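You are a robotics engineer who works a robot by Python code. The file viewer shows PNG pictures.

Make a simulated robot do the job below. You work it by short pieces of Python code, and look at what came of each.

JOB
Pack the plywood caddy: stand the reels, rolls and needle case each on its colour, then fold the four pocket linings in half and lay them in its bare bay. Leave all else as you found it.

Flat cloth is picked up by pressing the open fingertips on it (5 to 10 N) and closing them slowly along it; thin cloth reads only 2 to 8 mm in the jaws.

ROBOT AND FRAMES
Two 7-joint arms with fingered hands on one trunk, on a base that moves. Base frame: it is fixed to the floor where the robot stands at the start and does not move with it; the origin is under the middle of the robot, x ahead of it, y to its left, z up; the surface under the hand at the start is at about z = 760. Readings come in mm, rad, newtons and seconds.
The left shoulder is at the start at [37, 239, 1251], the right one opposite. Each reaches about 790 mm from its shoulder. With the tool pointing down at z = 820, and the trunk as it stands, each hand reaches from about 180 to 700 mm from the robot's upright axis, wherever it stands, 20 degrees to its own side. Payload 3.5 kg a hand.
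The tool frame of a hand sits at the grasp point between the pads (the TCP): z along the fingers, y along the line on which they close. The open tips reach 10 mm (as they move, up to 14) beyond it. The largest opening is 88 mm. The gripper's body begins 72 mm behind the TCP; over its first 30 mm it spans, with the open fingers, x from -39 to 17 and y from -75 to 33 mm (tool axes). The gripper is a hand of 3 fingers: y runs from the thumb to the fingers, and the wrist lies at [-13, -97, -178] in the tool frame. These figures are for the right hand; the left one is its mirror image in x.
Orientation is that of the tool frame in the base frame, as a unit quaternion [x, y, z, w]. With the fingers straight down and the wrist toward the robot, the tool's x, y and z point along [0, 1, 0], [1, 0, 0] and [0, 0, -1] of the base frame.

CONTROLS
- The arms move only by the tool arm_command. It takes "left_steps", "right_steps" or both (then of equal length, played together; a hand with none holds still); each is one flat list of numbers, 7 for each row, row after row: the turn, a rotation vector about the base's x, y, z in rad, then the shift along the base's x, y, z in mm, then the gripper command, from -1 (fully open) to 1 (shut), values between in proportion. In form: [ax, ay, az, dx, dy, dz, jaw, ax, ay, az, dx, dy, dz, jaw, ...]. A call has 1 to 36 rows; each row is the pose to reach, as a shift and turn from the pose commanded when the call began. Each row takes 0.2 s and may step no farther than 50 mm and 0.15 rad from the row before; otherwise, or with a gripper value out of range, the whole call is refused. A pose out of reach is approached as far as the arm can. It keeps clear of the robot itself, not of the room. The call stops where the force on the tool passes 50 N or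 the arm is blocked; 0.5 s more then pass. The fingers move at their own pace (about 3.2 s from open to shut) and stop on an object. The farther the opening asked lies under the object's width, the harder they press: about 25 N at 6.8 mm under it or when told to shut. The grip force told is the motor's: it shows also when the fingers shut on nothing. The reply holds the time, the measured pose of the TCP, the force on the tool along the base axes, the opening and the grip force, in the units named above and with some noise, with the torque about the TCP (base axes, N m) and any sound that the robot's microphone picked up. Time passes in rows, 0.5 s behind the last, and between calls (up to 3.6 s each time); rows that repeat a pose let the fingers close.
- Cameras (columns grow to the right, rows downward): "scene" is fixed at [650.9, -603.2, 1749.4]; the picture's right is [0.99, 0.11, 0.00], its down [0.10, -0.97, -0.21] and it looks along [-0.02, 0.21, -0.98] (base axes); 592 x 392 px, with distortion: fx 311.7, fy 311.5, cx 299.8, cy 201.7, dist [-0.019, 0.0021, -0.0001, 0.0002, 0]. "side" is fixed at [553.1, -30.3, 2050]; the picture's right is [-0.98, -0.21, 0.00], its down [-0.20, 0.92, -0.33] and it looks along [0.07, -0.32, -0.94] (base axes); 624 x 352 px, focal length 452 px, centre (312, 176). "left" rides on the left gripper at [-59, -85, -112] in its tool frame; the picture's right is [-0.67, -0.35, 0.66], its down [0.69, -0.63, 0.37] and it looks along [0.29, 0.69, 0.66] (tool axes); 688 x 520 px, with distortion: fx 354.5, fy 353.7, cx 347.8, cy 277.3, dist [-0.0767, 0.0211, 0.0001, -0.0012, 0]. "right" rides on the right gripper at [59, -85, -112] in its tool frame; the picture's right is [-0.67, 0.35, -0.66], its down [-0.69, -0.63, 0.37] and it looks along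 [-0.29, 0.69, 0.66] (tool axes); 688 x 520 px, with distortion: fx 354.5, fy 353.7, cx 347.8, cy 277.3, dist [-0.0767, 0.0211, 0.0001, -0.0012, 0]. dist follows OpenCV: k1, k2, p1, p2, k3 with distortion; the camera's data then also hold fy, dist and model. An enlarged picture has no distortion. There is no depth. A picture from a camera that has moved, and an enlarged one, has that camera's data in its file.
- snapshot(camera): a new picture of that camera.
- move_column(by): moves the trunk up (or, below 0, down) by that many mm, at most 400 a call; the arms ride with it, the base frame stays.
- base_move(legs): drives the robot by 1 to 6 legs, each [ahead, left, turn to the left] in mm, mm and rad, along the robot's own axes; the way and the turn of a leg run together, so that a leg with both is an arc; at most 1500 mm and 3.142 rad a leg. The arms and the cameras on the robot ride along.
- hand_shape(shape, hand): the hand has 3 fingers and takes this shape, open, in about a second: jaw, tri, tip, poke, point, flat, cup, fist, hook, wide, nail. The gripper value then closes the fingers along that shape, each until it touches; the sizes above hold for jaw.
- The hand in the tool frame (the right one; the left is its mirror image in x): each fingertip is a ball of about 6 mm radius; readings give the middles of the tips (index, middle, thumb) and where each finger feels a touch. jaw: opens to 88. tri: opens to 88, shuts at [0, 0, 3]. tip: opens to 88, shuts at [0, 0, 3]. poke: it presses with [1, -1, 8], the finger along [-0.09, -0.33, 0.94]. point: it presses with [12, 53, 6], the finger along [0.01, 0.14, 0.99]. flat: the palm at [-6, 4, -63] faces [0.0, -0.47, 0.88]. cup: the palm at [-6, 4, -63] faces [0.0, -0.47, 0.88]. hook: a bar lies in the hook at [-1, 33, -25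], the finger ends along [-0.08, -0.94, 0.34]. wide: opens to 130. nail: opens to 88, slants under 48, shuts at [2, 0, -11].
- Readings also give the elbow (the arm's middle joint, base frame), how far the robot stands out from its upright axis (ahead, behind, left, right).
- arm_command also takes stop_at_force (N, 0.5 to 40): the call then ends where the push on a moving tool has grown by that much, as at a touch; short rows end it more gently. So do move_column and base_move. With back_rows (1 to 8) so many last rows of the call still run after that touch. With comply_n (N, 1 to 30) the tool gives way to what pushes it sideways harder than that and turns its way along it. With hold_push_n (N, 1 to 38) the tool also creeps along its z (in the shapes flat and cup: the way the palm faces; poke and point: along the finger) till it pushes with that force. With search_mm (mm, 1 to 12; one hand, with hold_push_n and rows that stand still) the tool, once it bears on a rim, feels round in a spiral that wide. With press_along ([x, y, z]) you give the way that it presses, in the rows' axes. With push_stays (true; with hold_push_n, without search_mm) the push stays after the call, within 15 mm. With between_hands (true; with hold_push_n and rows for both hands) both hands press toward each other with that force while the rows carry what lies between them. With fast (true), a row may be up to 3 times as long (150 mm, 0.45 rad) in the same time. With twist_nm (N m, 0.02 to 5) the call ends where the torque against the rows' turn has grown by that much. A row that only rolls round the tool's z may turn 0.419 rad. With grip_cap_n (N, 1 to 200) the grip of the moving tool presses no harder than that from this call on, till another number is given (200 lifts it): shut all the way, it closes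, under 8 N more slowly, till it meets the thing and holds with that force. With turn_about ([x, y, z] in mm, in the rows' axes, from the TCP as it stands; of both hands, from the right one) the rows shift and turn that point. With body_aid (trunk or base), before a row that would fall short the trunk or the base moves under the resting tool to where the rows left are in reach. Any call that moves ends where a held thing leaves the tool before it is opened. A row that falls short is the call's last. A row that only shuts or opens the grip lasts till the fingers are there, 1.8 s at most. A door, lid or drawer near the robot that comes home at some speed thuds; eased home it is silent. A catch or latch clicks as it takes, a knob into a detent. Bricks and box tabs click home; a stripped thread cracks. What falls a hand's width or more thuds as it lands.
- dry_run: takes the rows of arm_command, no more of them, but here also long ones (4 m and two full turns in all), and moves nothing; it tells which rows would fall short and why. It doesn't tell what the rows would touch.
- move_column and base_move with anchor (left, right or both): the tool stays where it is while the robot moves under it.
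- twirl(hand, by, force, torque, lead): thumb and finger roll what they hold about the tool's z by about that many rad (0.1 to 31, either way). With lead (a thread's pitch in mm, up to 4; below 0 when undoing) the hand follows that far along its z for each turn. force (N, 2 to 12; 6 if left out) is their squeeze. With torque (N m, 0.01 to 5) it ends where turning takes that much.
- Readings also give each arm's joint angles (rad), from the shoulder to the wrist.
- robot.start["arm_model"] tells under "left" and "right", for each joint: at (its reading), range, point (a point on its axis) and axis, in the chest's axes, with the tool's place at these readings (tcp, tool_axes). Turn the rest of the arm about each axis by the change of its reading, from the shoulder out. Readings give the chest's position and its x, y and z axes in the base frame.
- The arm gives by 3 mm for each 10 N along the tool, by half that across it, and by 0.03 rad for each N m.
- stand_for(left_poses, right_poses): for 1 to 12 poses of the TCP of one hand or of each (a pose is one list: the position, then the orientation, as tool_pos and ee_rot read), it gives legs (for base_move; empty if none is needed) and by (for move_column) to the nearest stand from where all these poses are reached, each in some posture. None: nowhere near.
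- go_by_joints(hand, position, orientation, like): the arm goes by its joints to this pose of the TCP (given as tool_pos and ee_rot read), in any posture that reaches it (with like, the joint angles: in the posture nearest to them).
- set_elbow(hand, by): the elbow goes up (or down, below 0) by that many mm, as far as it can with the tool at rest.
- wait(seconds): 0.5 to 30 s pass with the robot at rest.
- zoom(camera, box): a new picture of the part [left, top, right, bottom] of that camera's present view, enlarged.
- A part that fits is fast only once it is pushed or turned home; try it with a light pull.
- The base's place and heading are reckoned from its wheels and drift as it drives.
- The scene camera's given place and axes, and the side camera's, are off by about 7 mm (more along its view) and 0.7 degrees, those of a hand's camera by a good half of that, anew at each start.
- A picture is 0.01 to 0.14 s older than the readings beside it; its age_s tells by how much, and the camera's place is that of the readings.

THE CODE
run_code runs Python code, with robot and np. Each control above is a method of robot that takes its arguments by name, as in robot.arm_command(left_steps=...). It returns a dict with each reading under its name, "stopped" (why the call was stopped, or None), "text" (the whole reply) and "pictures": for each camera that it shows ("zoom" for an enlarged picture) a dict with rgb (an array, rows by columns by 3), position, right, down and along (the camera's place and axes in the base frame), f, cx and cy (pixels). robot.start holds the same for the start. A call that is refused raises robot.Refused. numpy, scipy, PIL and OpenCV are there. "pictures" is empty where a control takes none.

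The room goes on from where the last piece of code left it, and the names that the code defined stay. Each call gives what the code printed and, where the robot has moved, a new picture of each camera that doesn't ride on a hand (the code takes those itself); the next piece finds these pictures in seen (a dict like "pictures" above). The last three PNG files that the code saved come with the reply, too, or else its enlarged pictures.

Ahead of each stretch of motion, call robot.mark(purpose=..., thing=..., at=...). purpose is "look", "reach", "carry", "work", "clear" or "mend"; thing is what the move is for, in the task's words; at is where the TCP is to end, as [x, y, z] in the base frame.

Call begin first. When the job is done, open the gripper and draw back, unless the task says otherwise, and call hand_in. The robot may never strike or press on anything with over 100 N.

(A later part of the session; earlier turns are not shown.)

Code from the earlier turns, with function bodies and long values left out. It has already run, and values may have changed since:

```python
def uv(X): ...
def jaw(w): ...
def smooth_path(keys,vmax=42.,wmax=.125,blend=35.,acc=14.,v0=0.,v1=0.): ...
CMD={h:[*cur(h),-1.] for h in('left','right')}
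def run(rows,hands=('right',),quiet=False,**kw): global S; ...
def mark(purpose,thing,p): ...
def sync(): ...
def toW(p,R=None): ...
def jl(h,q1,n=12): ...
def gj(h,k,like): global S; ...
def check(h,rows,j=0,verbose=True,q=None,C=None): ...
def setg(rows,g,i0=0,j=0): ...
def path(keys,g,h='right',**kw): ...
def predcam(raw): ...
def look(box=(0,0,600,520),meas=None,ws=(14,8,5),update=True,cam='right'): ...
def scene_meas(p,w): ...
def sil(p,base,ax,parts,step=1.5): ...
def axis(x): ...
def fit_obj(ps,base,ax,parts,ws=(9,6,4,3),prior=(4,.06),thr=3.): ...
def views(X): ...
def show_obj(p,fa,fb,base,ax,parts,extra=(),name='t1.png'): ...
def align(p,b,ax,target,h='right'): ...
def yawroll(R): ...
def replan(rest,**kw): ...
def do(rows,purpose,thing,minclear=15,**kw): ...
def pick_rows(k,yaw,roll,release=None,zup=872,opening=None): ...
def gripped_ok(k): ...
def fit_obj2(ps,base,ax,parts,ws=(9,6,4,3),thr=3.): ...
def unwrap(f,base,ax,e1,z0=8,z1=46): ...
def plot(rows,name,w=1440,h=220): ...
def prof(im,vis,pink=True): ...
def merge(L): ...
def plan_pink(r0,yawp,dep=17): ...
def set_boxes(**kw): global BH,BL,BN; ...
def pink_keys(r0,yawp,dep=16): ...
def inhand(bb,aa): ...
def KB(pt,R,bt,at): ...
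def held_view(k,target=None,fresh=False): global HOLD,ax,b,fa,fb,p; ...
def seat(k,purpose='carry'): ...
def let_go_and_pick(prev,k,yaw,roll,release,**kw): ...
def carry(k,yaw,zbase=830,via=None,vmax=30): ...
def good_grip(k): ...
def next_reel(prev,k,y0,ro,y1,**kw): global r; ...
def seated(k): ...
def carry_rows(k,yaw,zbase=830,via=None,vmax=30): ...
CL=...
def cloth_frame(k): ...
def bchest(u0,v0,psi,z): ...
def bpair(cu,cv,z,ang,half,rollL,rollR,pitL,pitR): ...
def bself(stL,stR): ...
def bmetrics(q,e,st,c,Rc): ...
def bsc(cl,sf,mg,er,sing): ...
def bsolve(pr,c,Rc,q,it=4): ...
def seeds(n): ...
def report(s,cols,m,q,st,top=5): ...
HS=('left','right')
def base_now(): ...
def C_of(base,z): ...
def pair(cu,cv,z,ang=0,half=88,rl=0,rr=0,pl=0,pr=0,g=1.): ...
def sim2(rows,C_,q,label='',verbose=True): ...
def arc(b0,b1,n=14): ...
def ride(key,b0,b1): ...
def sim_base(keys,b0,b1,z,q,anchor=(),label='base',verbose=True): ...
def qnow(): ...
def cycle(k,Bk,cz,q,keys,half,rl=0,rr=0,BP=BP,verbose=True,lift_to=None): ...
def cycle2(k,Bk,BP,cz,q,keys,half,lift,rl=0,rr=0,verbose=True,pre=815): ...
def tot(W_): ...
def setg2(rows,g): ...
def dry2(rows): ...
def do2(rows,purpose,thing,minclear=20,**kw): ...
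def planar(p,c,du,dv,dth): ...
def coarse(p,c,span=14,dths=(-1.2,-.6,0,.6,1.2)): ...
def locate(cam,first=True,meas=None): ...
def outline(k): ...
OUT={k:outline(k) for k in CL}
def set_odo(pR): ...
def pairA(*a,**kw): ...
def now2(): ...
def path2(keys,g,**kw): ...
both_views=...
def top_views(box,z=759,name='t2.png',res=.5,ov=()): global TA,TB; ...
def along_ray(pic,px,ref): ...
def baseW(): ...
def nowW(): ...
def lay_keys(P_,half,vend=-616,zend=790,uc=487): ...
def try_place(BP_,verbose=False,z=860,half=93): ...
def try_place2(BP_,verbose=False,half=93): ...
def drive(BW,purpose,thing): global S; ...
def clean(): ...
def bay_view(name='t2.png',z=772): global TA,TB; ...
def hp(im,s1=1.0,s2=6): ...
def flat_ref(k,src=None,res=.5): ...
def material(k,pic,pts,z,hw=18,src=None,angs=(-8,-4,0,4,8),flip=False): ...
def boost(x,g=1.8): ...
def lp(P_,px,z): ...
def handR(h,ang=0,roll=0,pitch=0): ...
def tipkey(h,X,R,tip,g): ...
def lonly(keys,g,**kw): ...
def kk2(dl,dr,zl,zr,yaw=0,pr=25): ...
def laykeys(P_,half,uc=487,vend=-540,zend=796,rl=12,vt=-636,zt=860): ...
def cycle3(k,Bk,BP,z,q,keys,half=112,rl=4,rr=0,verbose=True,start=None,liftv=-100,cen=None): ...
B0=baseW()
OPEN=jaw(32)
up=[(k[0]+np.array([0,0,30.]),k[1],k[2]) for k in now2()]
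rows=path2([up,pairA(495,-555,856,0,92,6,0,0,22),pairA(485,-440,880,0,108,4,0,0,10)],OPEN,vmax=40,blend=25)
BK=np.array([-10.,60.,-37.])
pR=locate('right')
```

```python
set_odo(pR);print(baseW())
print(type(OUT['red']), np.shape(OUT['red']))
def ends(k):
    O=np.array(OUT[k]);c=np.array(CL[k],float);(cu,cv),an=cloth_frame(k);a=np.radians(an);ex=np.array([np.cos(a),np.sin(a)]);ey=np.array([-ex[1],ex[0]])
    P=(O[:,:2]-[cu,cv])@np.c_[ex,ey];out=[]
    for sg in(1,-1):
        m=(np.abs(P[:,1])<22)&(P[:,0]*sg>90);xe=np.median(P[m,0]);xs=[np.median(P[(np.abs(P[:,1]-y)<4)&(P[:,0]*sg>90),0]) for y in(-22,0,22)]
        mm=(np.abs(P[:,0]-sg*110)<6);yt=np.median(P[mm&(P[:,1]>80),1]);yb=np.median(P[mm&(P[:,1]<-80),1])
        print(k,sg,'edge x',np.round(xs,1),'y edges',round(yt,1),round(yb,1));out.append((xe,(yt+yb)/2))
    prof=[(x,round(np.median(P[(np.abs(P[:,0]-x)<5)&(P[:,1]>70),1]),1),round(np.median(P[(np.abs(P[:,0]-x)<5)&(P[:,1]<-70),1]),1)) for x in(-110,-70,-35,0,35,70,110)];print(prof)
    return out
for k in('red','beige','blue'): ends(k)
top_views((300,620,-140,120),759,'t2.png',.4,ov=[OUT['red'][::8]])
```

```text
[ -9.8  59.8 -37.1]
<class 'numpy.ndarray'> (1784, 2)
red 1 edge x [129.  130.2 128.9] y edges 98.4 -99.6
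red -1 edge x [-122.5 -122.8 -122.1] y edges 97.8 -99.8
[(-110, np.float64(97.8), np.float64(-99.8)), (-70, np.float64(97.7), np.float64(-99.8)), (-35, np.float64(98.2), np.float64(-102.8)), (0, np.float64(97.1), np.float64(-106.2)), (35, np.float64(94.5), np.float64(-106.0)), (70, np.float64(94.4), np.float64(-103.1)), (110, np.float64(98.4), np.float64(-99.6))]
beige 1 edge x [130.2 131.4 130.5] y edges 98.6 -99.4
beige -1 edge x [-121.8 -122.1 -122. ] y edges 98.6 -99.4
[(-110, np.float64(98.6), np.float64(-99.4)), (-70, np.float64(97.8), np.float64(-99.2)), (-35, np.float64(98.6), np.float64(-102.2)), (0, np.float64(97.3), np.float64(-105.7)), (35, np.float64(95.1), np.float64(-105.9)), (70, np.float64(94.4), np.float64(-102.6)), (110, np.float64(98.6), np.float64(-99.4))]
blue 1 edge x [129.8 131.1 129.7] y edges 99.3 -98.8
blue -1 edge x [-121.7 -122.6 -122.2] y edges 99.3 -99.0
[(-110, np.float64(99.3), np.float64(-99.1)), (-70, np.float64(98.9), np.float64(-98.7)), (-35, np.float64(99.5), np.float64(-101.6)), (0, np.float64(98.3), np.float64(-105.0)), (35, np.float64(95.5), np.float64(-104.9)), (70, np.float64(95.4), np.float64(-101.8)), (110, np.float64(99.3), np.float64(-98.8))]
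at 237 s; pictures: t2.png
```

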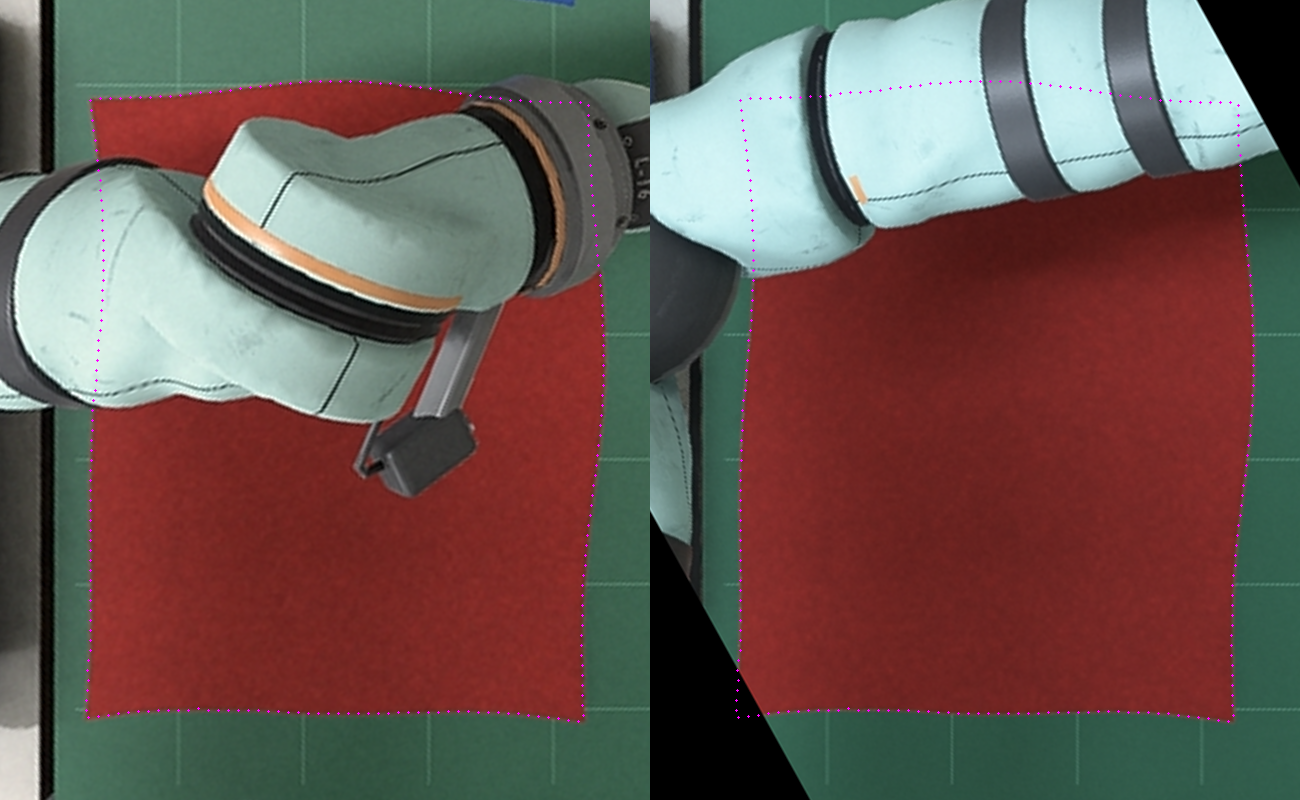

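```python
def pick_frame(k):
    (cu,cv),an=cloth_frame(k);a=np.radians(an);return cu+1*np.cos(a)+1*np.sin(a),cv+1*np.sin(a)-1*np.cos(a),an
cu,cv,an=pick_frame('red');HALF=111
rows=path2([pairA(cu+5,cv-45,838,an,HALF,4,0,0,2),pairA(cu,cv,800,an,HALF,3,0),pairA(cu,cv,771,an,HALF,3,0)],OPEN,vmax=40,blend=25,acc=10)
r=do2(rows,'reach','red pocket lining')
both_views('t1.png');top_views((300,620,-140,120),759,'t2.png',.4)
```

```text
reach    n11 cl 43 self 108 mg 0.40 er 0.0 sg 0.64 v 0.14 L [0.53, 1.18, -0.19, 1.97, 1.78, -1.33, -0.0] [470. 331. 908.] R [1.36, 0.19, -1.05, 1.71, 1.87, -1.56, -0.13] [ 178. -329.  883.]
t=239.4 stopped=None
 left tcp(uvz) [573.4 -26.7 772.4] cmd [573.7 -27.8 772. ] F(uvz) [1.1 0.9 0.5] gap 31.1 grip 0.1 elbow [466.3 333.1 912. ] q [0.529, 1.196, -0.185, 1.976, 1.782, -1.328, 0.0] tips [[-5.1, 21.7, 3.0], [8.5, 21.4, 3.1], [0.4, -23.2, 2.4]]
 right tcp(uvz) [352.  -19.7 772.3] cmd [351.9 -20.4 772. ] F(uvz) [ 1.1 -0.2  0.2] gap 30.8 grip 0.0 elbow [ 176.2 -328.4  888. ] q [1.374, 0.188, -1.058, 1.703, 1.88, -1.555, -0.124] tips [[4.4, 22.2, 3.5], [-9.4, 22.8, 3.5], [-0.4, -22.4, 2.7]]
  >> left joints allow a turn about the tool's z of: [4.189, -1.745]
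  >> right joints allow a turn about the tool's z of: [1.92, -1.396]
at 239 s; pictures: scene, side, t1.png, t2.png
```

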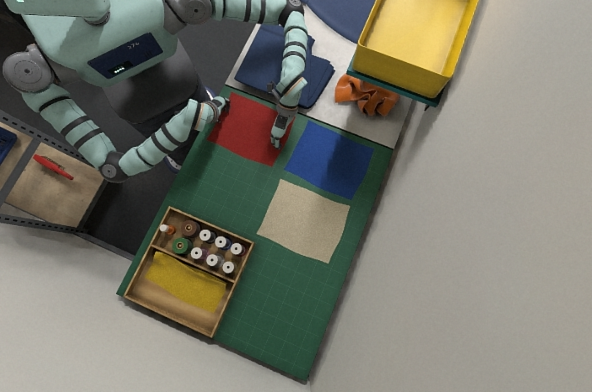

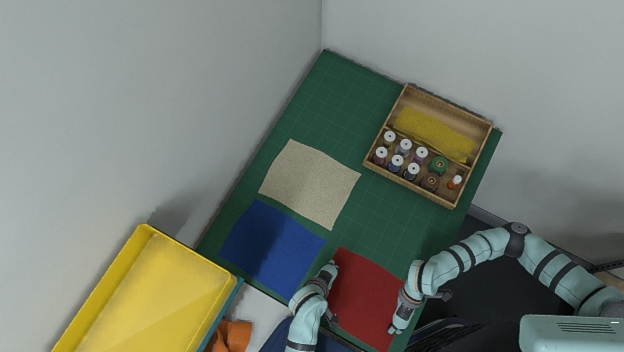

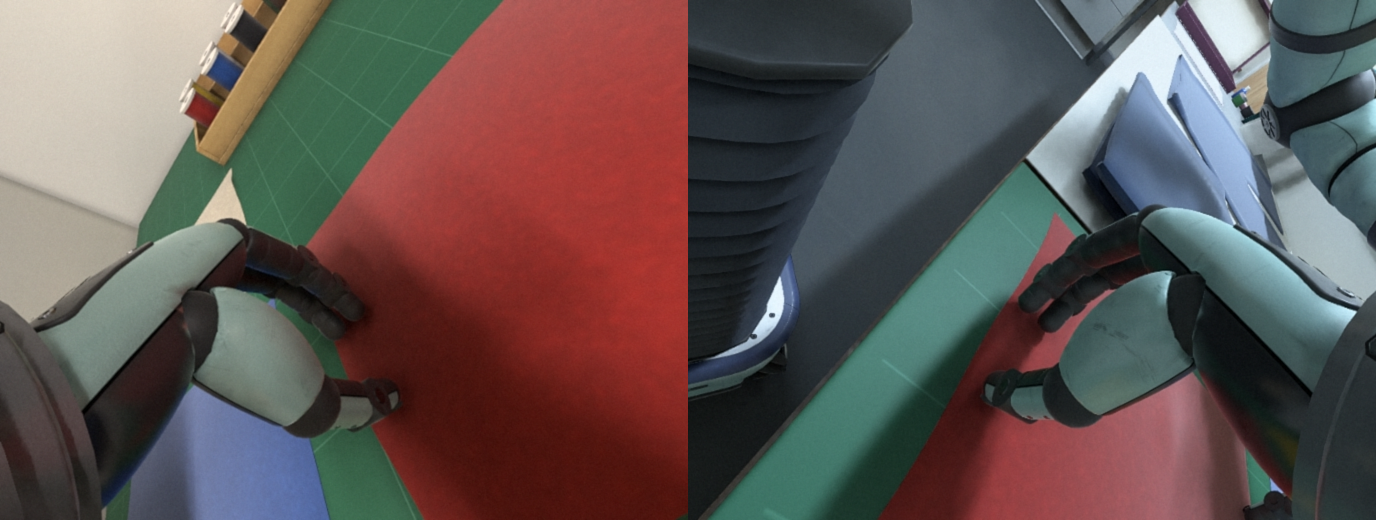

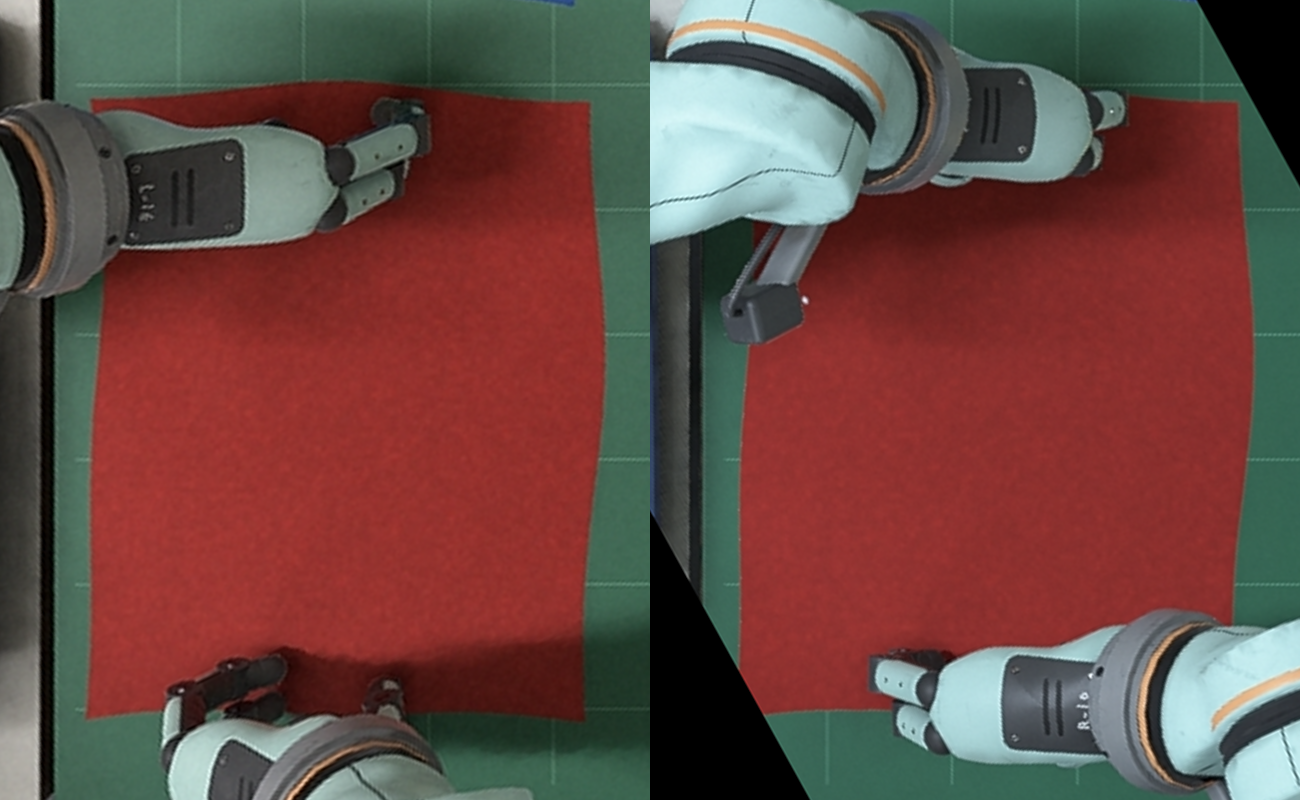

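```python
k0=now2();mark('reach','red pocket lining',k0[1][0])
r=run(setg2([k0]*4,OPEN),HS,hold_push_n=7,grip_cap_n=16)
r=run(setg2([now2()]*2,1.),HS,hold_push_n=7)
both_views('t1.png');top_views((300,620,-140,120),759,'t2.png',.4)
```

```text
t=240.7 stopped=None
 left tcp(uvz) [573.3 -28.1 770. ] cmd [573.3 -28.1 770. ] F(uvz) [2.5 0.8 7.8] gap 33.2 grip 0.0 elbow [465.6 331.8 910. ] q [0.531, 1.185, -0.19, 1.967, 1.772, -1.323, -0.007] tips [[-4.2, 22.1, 2.4], [8.5, 21.4, 3.1], [0.4, -23.2, 2.4]]
 right tcp(uvz) [351.  -19.5 769.8] cmd [351.  -19.5 769.8] F(uvz) [ 1.2 -0.3  9.4] gap 31.8 grip 0.0 elbow [ 174.9 -327.7  886. ] q [1.367, 0.187, -1.061, 1.698, 1.873, -1.552, -0.133] tips [[4.4, 22.2, 3.5], [-9.4, 22.8, 3.5], [-0.5, -23.5, 3.1]]
  >> left_mean force: [1.98, 0.29, 5.46]
  >> right_mean force: [1.28, -0.59, 5.98]
  >> left joints allow a turn about the tool's z of: [4.189, -1.745]
  >> right joints allow a turn about the tool's z of: [1.92, -1.396]
t=242.3 stopped=stopped in row 1 (right hand): the held thing left the tool; the commanded pose is now the measured one
 left tcp(uvz) [573.6 -27.  771.1] cmd [573.6 -27.  771.1] F(uvz) [ 1.   0.6 -0.1] gap 17.5 grip 2.7 elbow [466.3 333.1 912. ] q [0.529, 1.194, -0.188, 1.974, 1.778, -1.325, -0.003] tips [[-4.2, 22.1, 2.4], [9.5, 2.0, 4.1], [-0.1, -17.5, 1.9]]
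 right tcp(uvz) [351.5 -19.5 770.2] cmd [351.5 -19.5 770.2] F(uvz) [2.2 0.7 3.9] gap 4.5 grip 0.1 elbow [ 175.2 -328.6  886. ] q [1.368, 0.188, -1.061, 1.702, 1.873, -1.552, -0.129] tips [[5.0, 6.9, 3.5], [-8.5, 9.7, 2.9], [-0.4, -8.2, 2.6]]
  >> left joints allow a turn about the tool's z of: [4.189, -1.745]
  >> right joints allow a turn about the tool's z of: [1.92, -1.396]
  >> stopped in row 1 (right hand): the held thing left the tool; the commanded pose is now the measured one
at 243 s; pictures: scene, side, t1.png, t2.png
```

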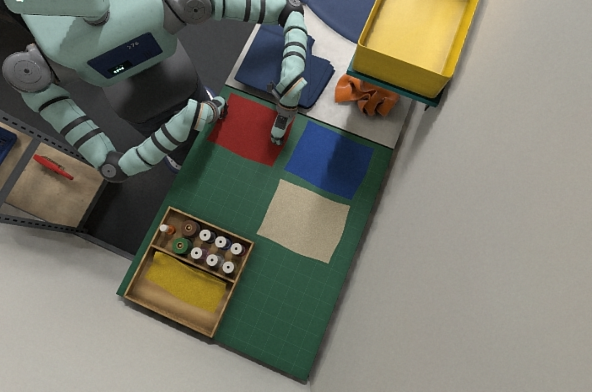

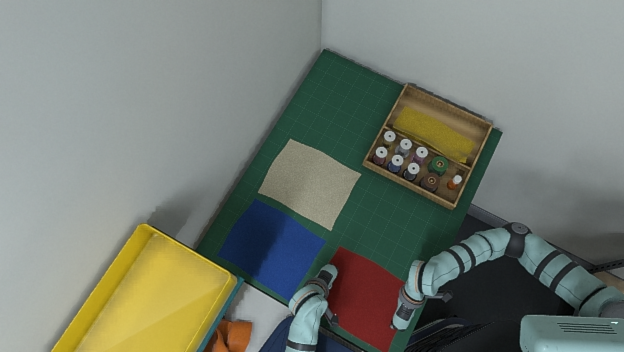

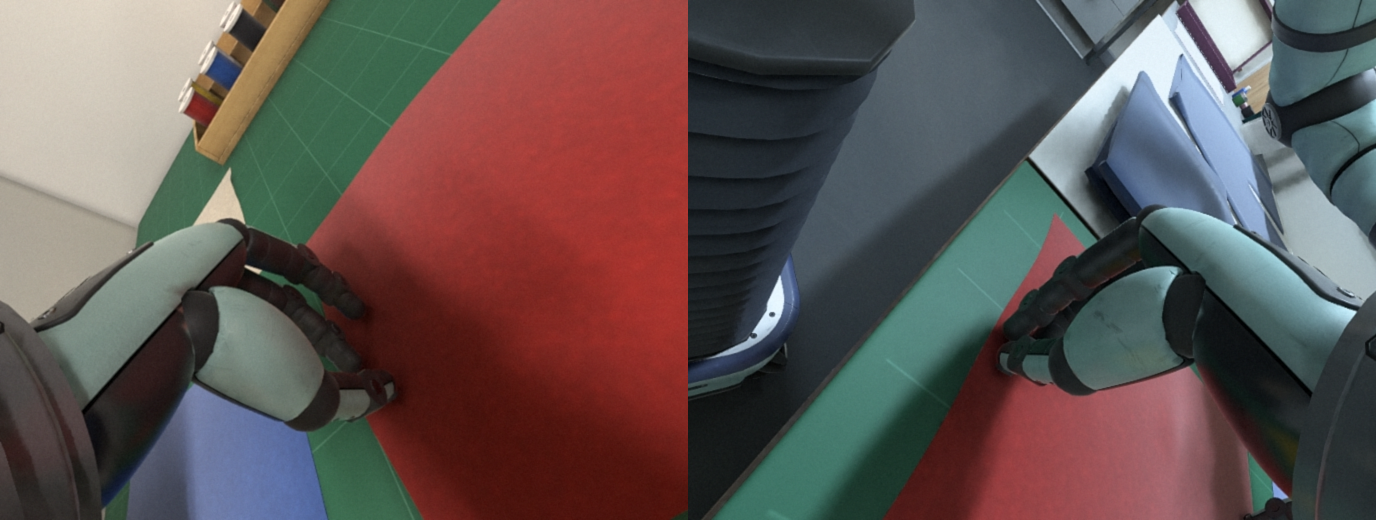

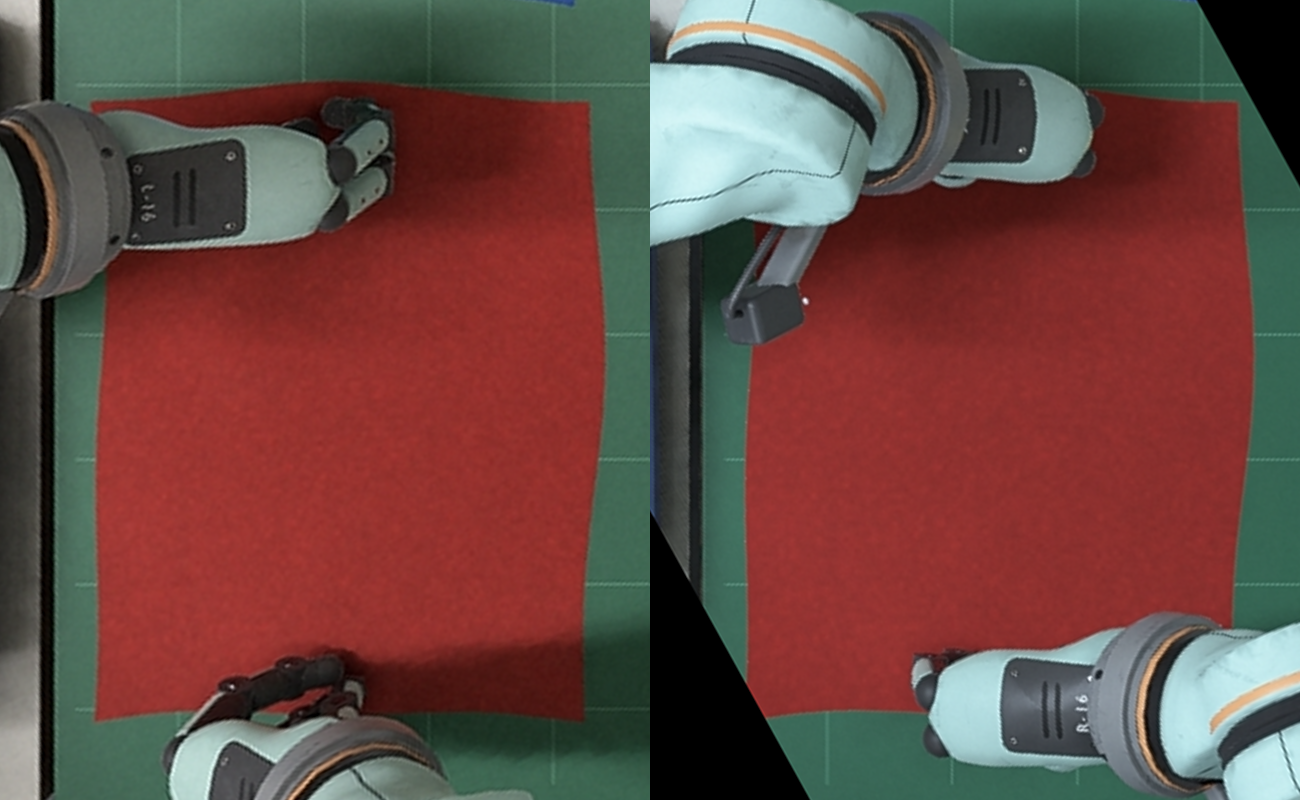

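```python
sync();OPEN=jaw(46)
kU=pairA(cu,cv-1,778,an,HALF,0,0);kD=pairA(cu,cv-1,770.5,an,HALF,0,0)
rows=[[(k[0],k[1],jaw(w_)) for k,w_ in zip(kU,(18,5))]]+setg2([kU,kD],OPEN)
mark('mend','red pocket lining',kD[1][0]);r=run(rows,HS,grip_cap_n=200)
both_views('t1.png');top_views((300,620,-140,120),759,'t2.png',.4)
```

```text
t=245.1 stopped=None
 left tcp(uvz) [573.1 -28.5 770.9] cmd [573.7 -28.8 771.5] F(uvz) [ 0.3  2.  -0.7] gap 45.8 grip 0.0 elbow [469.6 328.9 913. ] q [0.555, 1.194, -0.206, 1.932, 1.845, -1.344, -0.009] tips [[-5.3, 29.7, 3.0], [9.3, 28.4, 2.6], [0.3, -29.8, 3.7]]
 right tcp(uvz) [351.9 -21.5 770. ] cmd [351.8 -21.4 771.5] F(uvz) [-0.7  1.2  4.3] gap 44.4 grip 0.0 elbow [ 174.4 -329.9  887. ] q [1.368, 0.194, -1.059, 1.702, 1.878, -1.55, -0.136] tips [[5.3, 28.3, 3.5], [-9.5, 29.0, 3.1], [-0.2, -29.7, 3.3]]
  >> left joints allow a turn about the tool's z of: [4.189, -1.92]
  >> right joints allow a turn about the tool's z of: [1.92, -1.396]
at 245 s; pictures: scene, side, t1.png, t2.png
```

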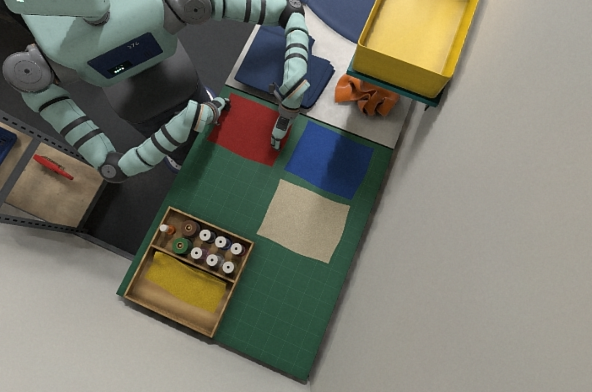

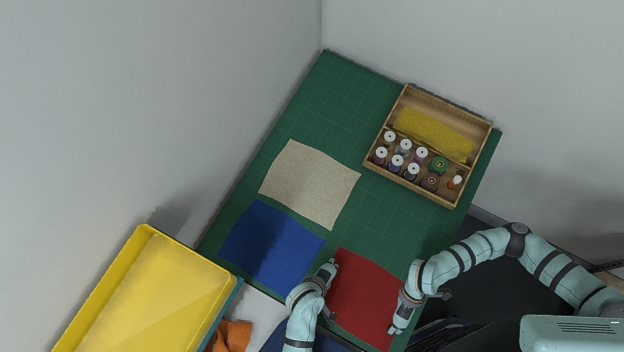

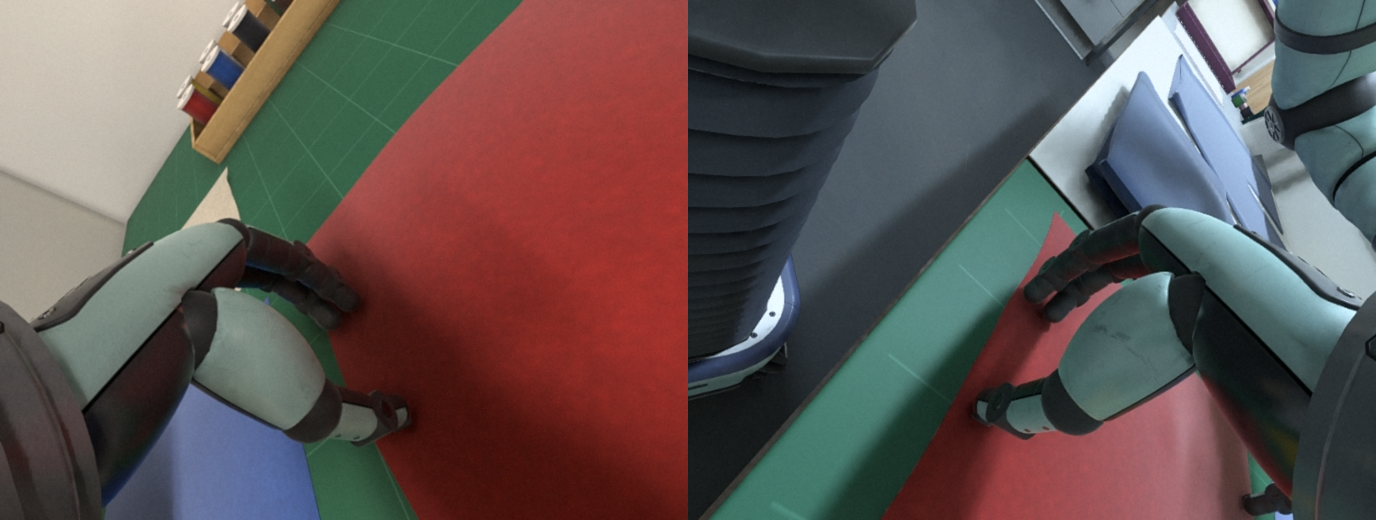

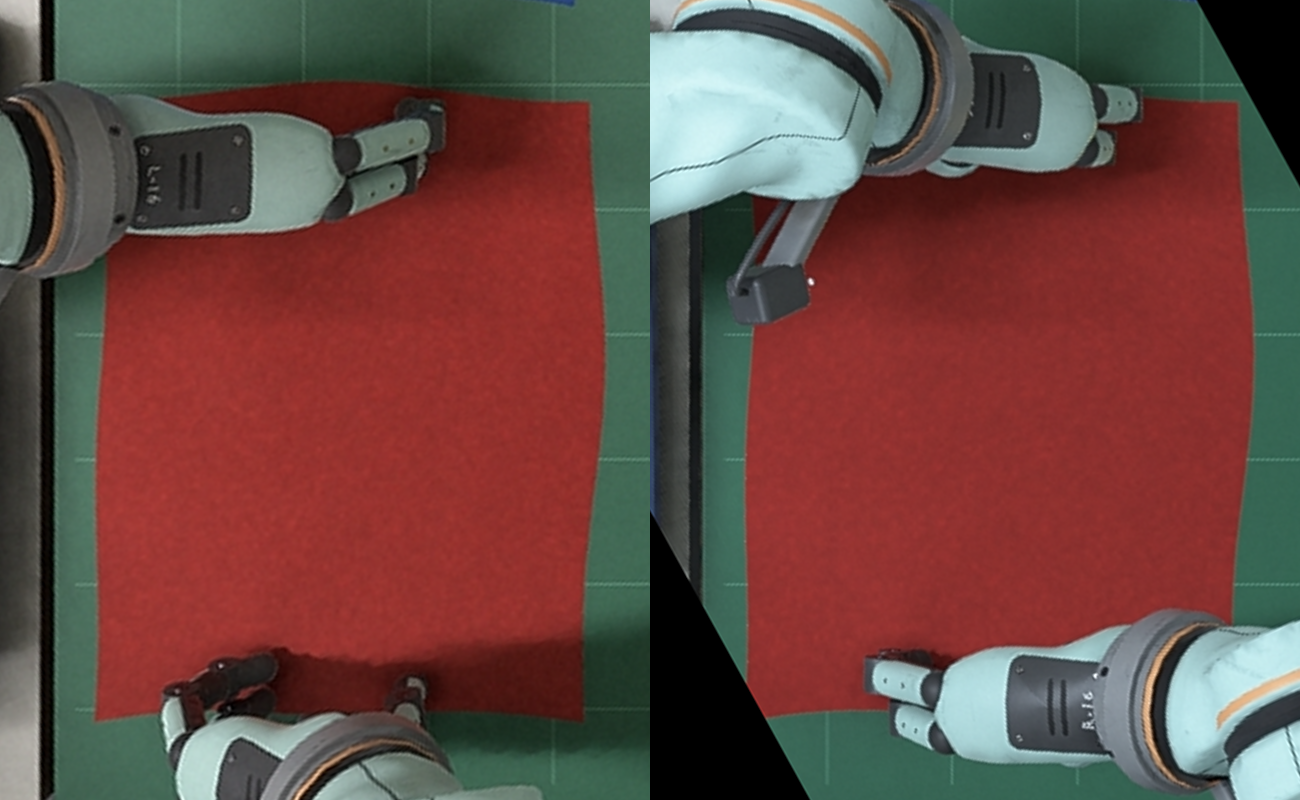

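```python
k0=now2();mark('reach','red pocket lining',k0[1][0])
r=run(setg2([k0]*4,OPEN),HS,hold_push_n=7)
r=run(setg2([now2()]*2,1.),HS,hold_push_n=7)
both_views('t1.png');top_views((300,620,-140,120),759,'t2.png',.4)
```

```text
t=246.4 stopped=None
 left tcp(uvz) [573.  -28.9 769.9] cmd [573.  -28.9 769.9] F(uvz) [1.  2.5 7.4] gap 44.8 grip 0.1 elbow [468.7 328.6 911. ] q [0.552, 1.187, -0.204, 1.927, 1.843, -1.337, -0.019] tips [[-4.8, 29.2, 3.4], [9.3, 28.6, 2.9], [0.4, -29.0, 2.4]]
 right tcp(uvz) [351.9 -21.5 769.9] cmd [351.9 -21.5 769.9] F(uvz) [-0.8  0.8  8.2] gap 46.2 grip 0.1 elbow [ 174.5 -330.   886. ] q [1.367, 0.194, -1.059, 1.698, 1.878, -1.548, -0.141] tips [[5.3, 28.3, 3.5], [-9.5, 29.0, 3.1], [-0.2, -29.7, 3.3]]
  >> left_mean force: [1.71, 1.91, 5.94]
  >> right_mean force: [-0.2, 0.83, 6.86]
  >> left joints allow a turn about the tool's z of: [4.189, -1.92]
  >> right joints allow a turn about the tool's z of: [1.92, -1.396]
t=249.6 stopped=stopped in row 1 (left hand): the held thing left the tool; the commanded pose is now the measured one
 left tcp(uvz) [573.5 -29.2 770. ] cmd [573.5 -29.2 770. ] F(uvz) [-0.6  0.3  3.4] gap 3.8 grip 0.0 elbow [469.9 327.9 912. ] q [0.557, 1.19, -0.209, 1.929, 1.843, -1.34, -0.014] tips [[-4.6, 4.1, 2.9], [9.2, 15.5, 3.0], [0.8, -5.4, 2.2]]
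 right tcp(uvz) [351.9 -21.6 769.3] cmd [351.9 -21.6 769.3] F(uvz) [ 0.7 -1.9  3.3] gap 10.1 grip 25.0 elbow [ 175.5 -329.6  887. ] q [1.368, 0.192, -1.063, 1.698, 1.876, -1.548, -0.138] tips [[3.7, 9.9, 1.4], [-8.8, 14.1, 1.7], [-1.4, 1.7, -1.6]]
  >> left joints allow a turn about the tool's z of: [4.189, -1.92]
  >> right joints allow a turn about the tool's z of: [1.92, -1.396]
  >> stopped in row 1 (left hand): the held thing left the tool; the commanded pose is now the measured one
at 250 s; pictures: scene, side, t1.png, t2.png
```

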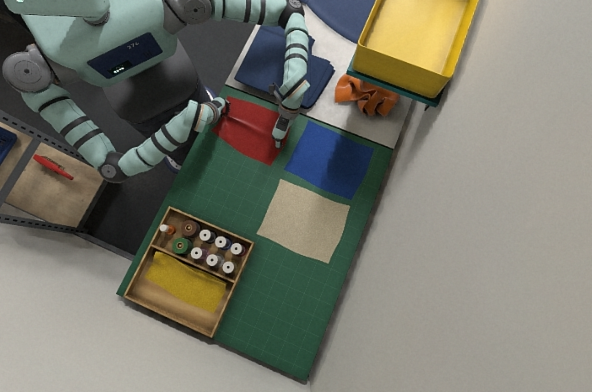

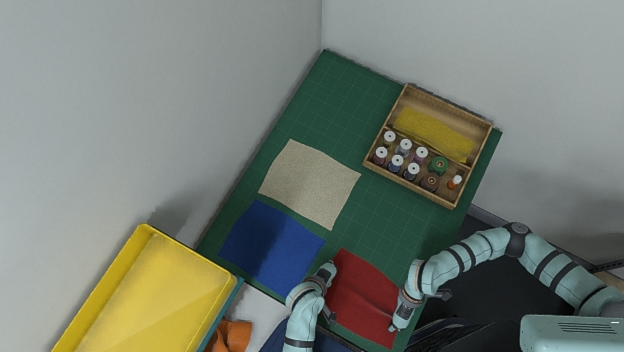

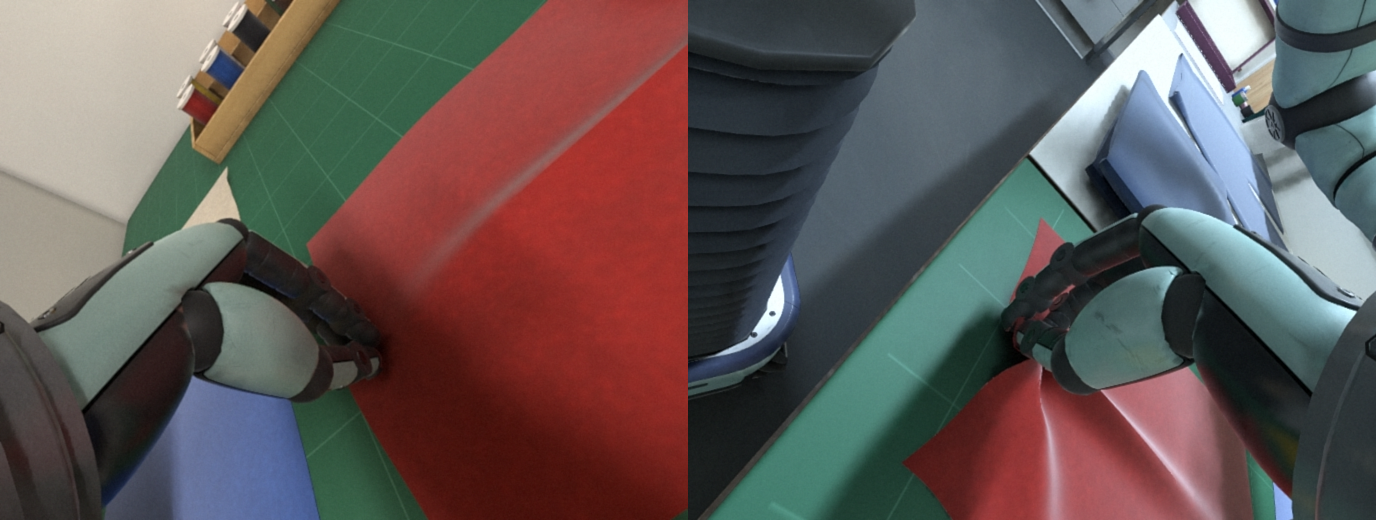

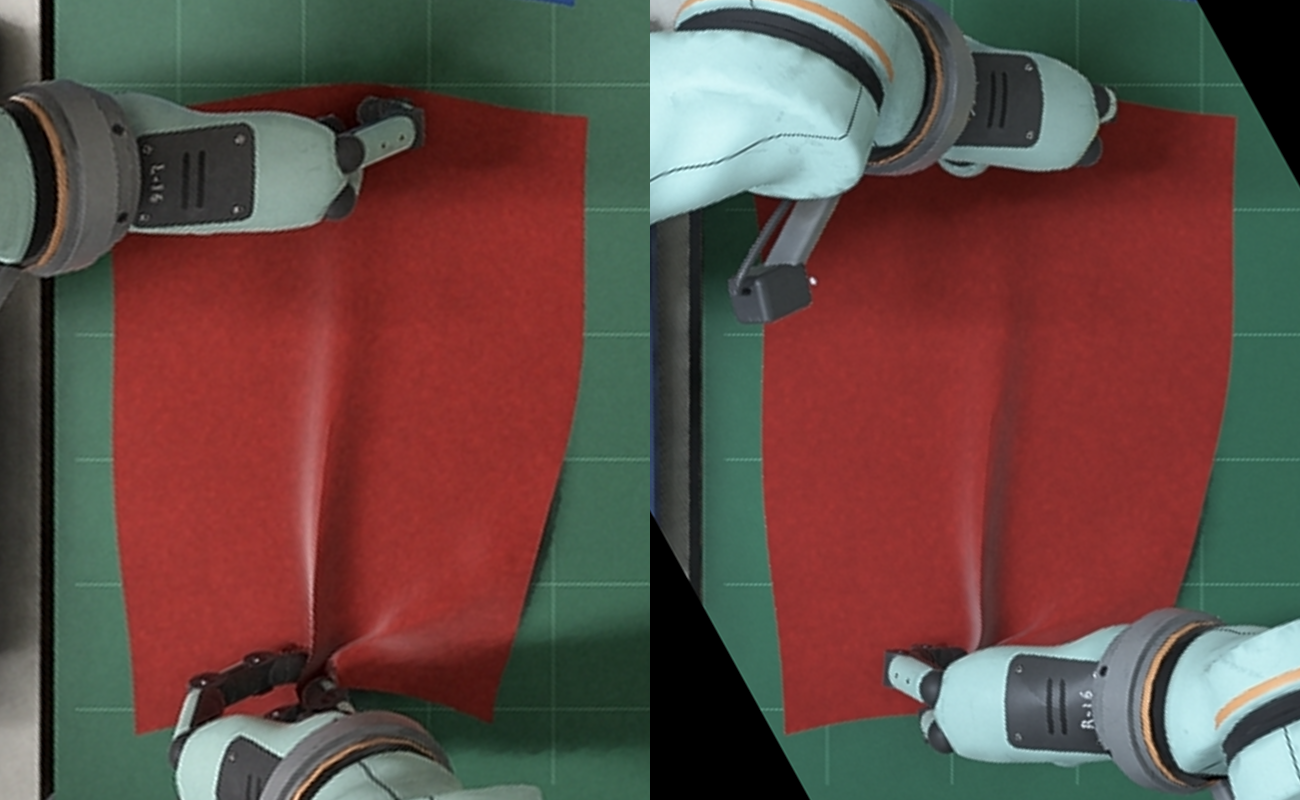

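```python
sync();OPENL=jaw(50);Rk=now2()[1]
def upk(k,dz,g=None): return (k[0]+np.array([0,0,dz]),k[1],k[2] if g is None else g)
L0=now2()[0];L1=pairA(cu,cv-1,786,an,105,0,0)[0]
rows=[[upk(L0,7,jaw(4)),upk(Rk,7,1.)],[L1[:2]+(OPENL,),upk(Rk,18,1.)],[L1[:2]+(OPENL,),upk(Rk,24,1.)]]+[[L1[:2]+(OPENL,),upk(Rk,24,1.)]]*0
mark('mend','red pocket lining',L1[0]);r=run(rows,HS)
both_views('t1.png');top_views((300,620,-140,120),759,'t2.png',.4)
```

```text
t=251.5 stopped=None
 left tcp(uvz) [568.2 -27.9 785.2] cmd [567.7 -28.6 787. ] F(uvz) [0.1 0.3 0.4] gap 50.4 grip 0.1 elbow [471.9 331.6 923. ] q [0.564, 1.229, -0.197, 1.967, 1.871, -1.349, 0.028] tips [[-5.3, 30.7, 4.0], [8.8, 31.6, 3.6], [-0.1, -33.1, 3.5]]
 right tcp(uvz) [352.3 -21.7 792.5] cmd [351.9 -21.6 793.3] F(uvz) [-0.7 -0.3 -1.1] gap 4.5 grip 25.2 elbow [ 181.7 -333.   903. ] q [1.422, 0.206, -1.044, 1.721, 1.925, -1.562, -0.094] tips [[6.3, 4.7, 1.8], [-10.0, 12.4, 1.9], [-1.7, 4.9, -2.4]]
  >> left joints allow a turn about the tool's z of: [1.745, -1.745]
  >> right joints allow a turn about the tool's z of: [2.094, -1.396]
at 252 s; pictures: scene, side, t1.png, t2.png
```

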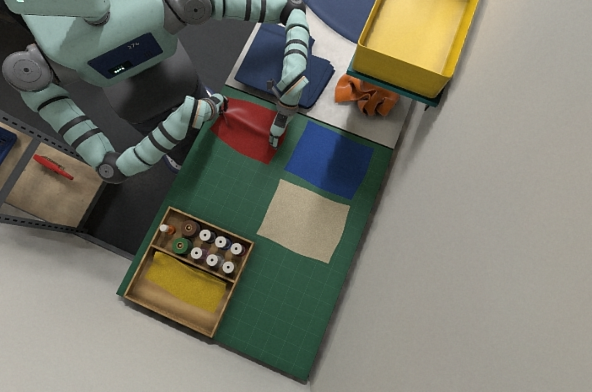

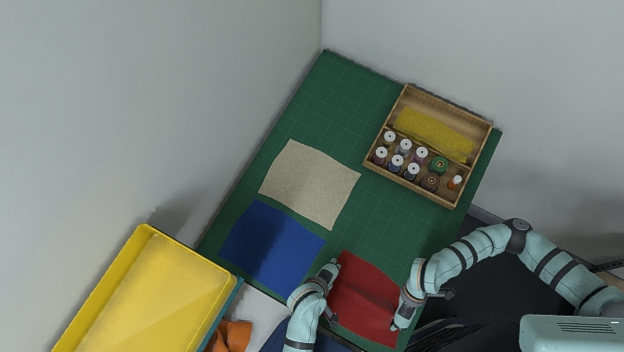

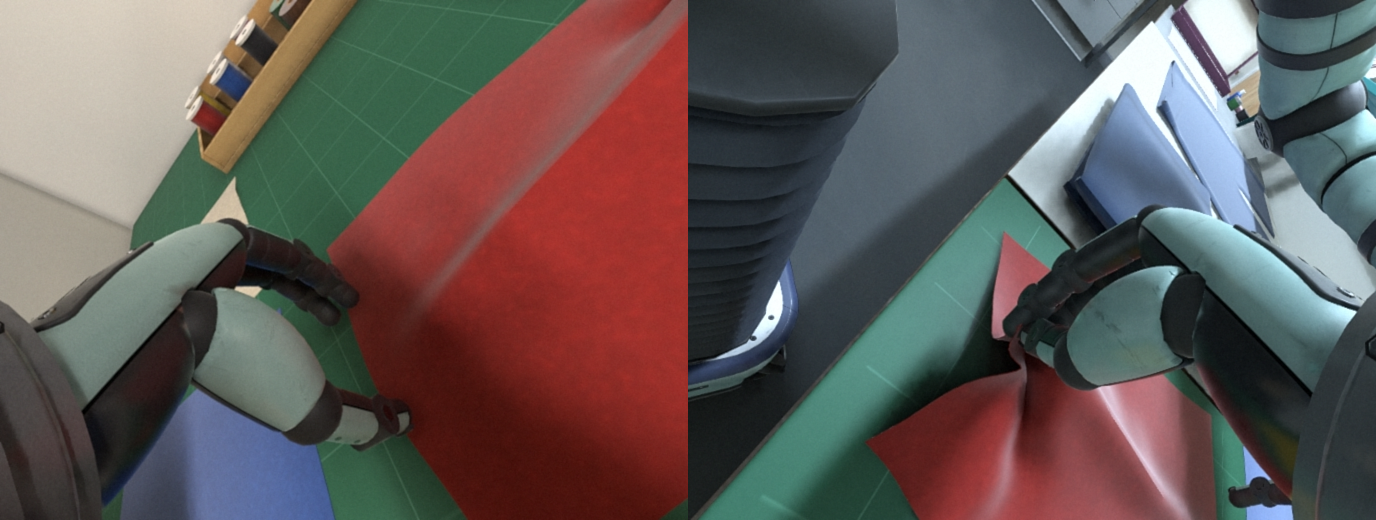

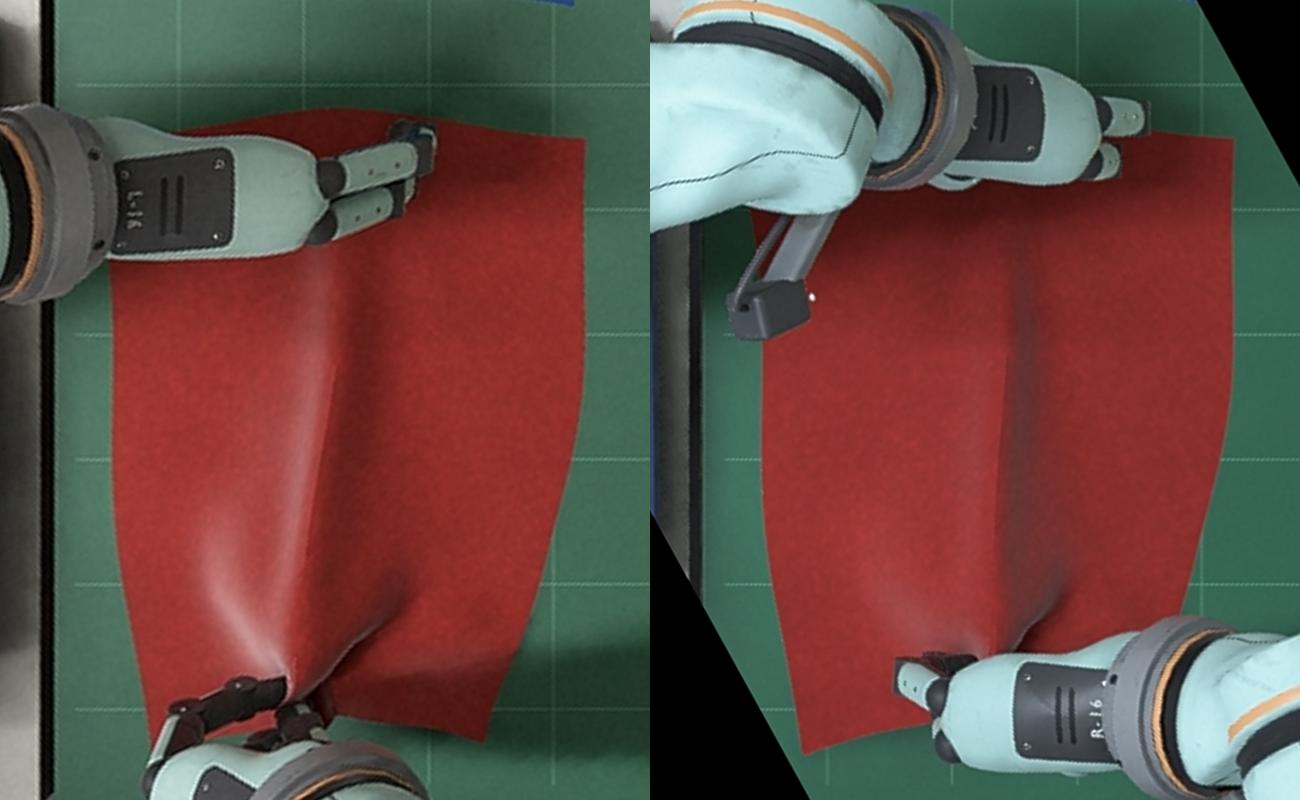

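```python
kD=pairA(559-105,-14.5,770.5,an,105,0,0)[0]
print(uv(toW(kD[0])))
mark('reach','red pocket lining',kD[0])
r=run(setg2(smooth_path([[tuple(CMD['left'])],[kD]],vmax=12),OPENL),('left',))
r=run([[kD[:2]+(OPENL,)]]*4,('left',),hold_push_n=9)
k=tuple(CMD['left']);r=run([[k[:2]+(jaw(w_),)] for w_ in(42,34,26)],('left',),hold_push_n=9)
both_views('t1.png');top_views((300,620,-140,120),759,'t2.png',.4)
```

```text
[559.  -15.8 770.5]
t=252.2 stopped=None
 left tcp(uvz) [563.6 -25.6 770.6] cmd [563.5 -26.4 771.5] F(uvz) [ 1.4 -1.1  1.9] gap 50.8 grip 0.1 elbow [466.7 335.3 916. ] q [0.527, 1.21, -0.199, 1.976, 1.833, -1.323, 0.01] tips [[-5.3, 30.7, 4.0], [8.8, 31.6, 3.6], [-0.1, -33.1, 3.5]]
  >> left joints allow a turn about the tool's z of: [4.189, -1.745]
t=253.2 stopped=None
 left tcp(uvz) [563.3 -26.2 769.9] cmd [563.3 -26.2 769.9] F(uvz) [0.8 0.  9.9] gap 51.1 grip 0.1 elbow [466.  334.1 914. ] q [0.527, 1.204, -0.201, 1.97, 1.829, -1.319, 0.002] tips [[-5.0, 29.9, 2.9], [8.8, 31.6, 3.6], [-0.1, -33.1, 3.5]]
  >> left_mean force: [0.78, -0.99, 6.84]
  >> right_mean force: [-0.63, 0.09, -0.76]
  >> left joints allow a turn about the tool's z of: [4.189, -1.745]
t=254.9 stopped=None
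 left tcp(uvz) [563.3 -27.3 769.8] cmd [563.3 -27.3 769.8] F(uvz) [-0.1 -1.7 12.4] gap 26.2 grip 0.1 elbow [466.3 333.1 914. ] q [0.529, 1.203, -0.204, 1.97, 1.826, -1.318, 0.003] tips [[-5.6, 18.2, 2.5], [8.7, 17.8, 2.4], [0.2, -18.1, 2.3]]
  >> left_mean force: [-0.37, -1.53, 8.63]
  >> right_mean force: [-0.12, -0.89, -1.14]
  >> left joints allow a turn about the tool's z of: [4.189, -1.745]
at 255 s; pictures: scene, side, t1.png, t2.png
```

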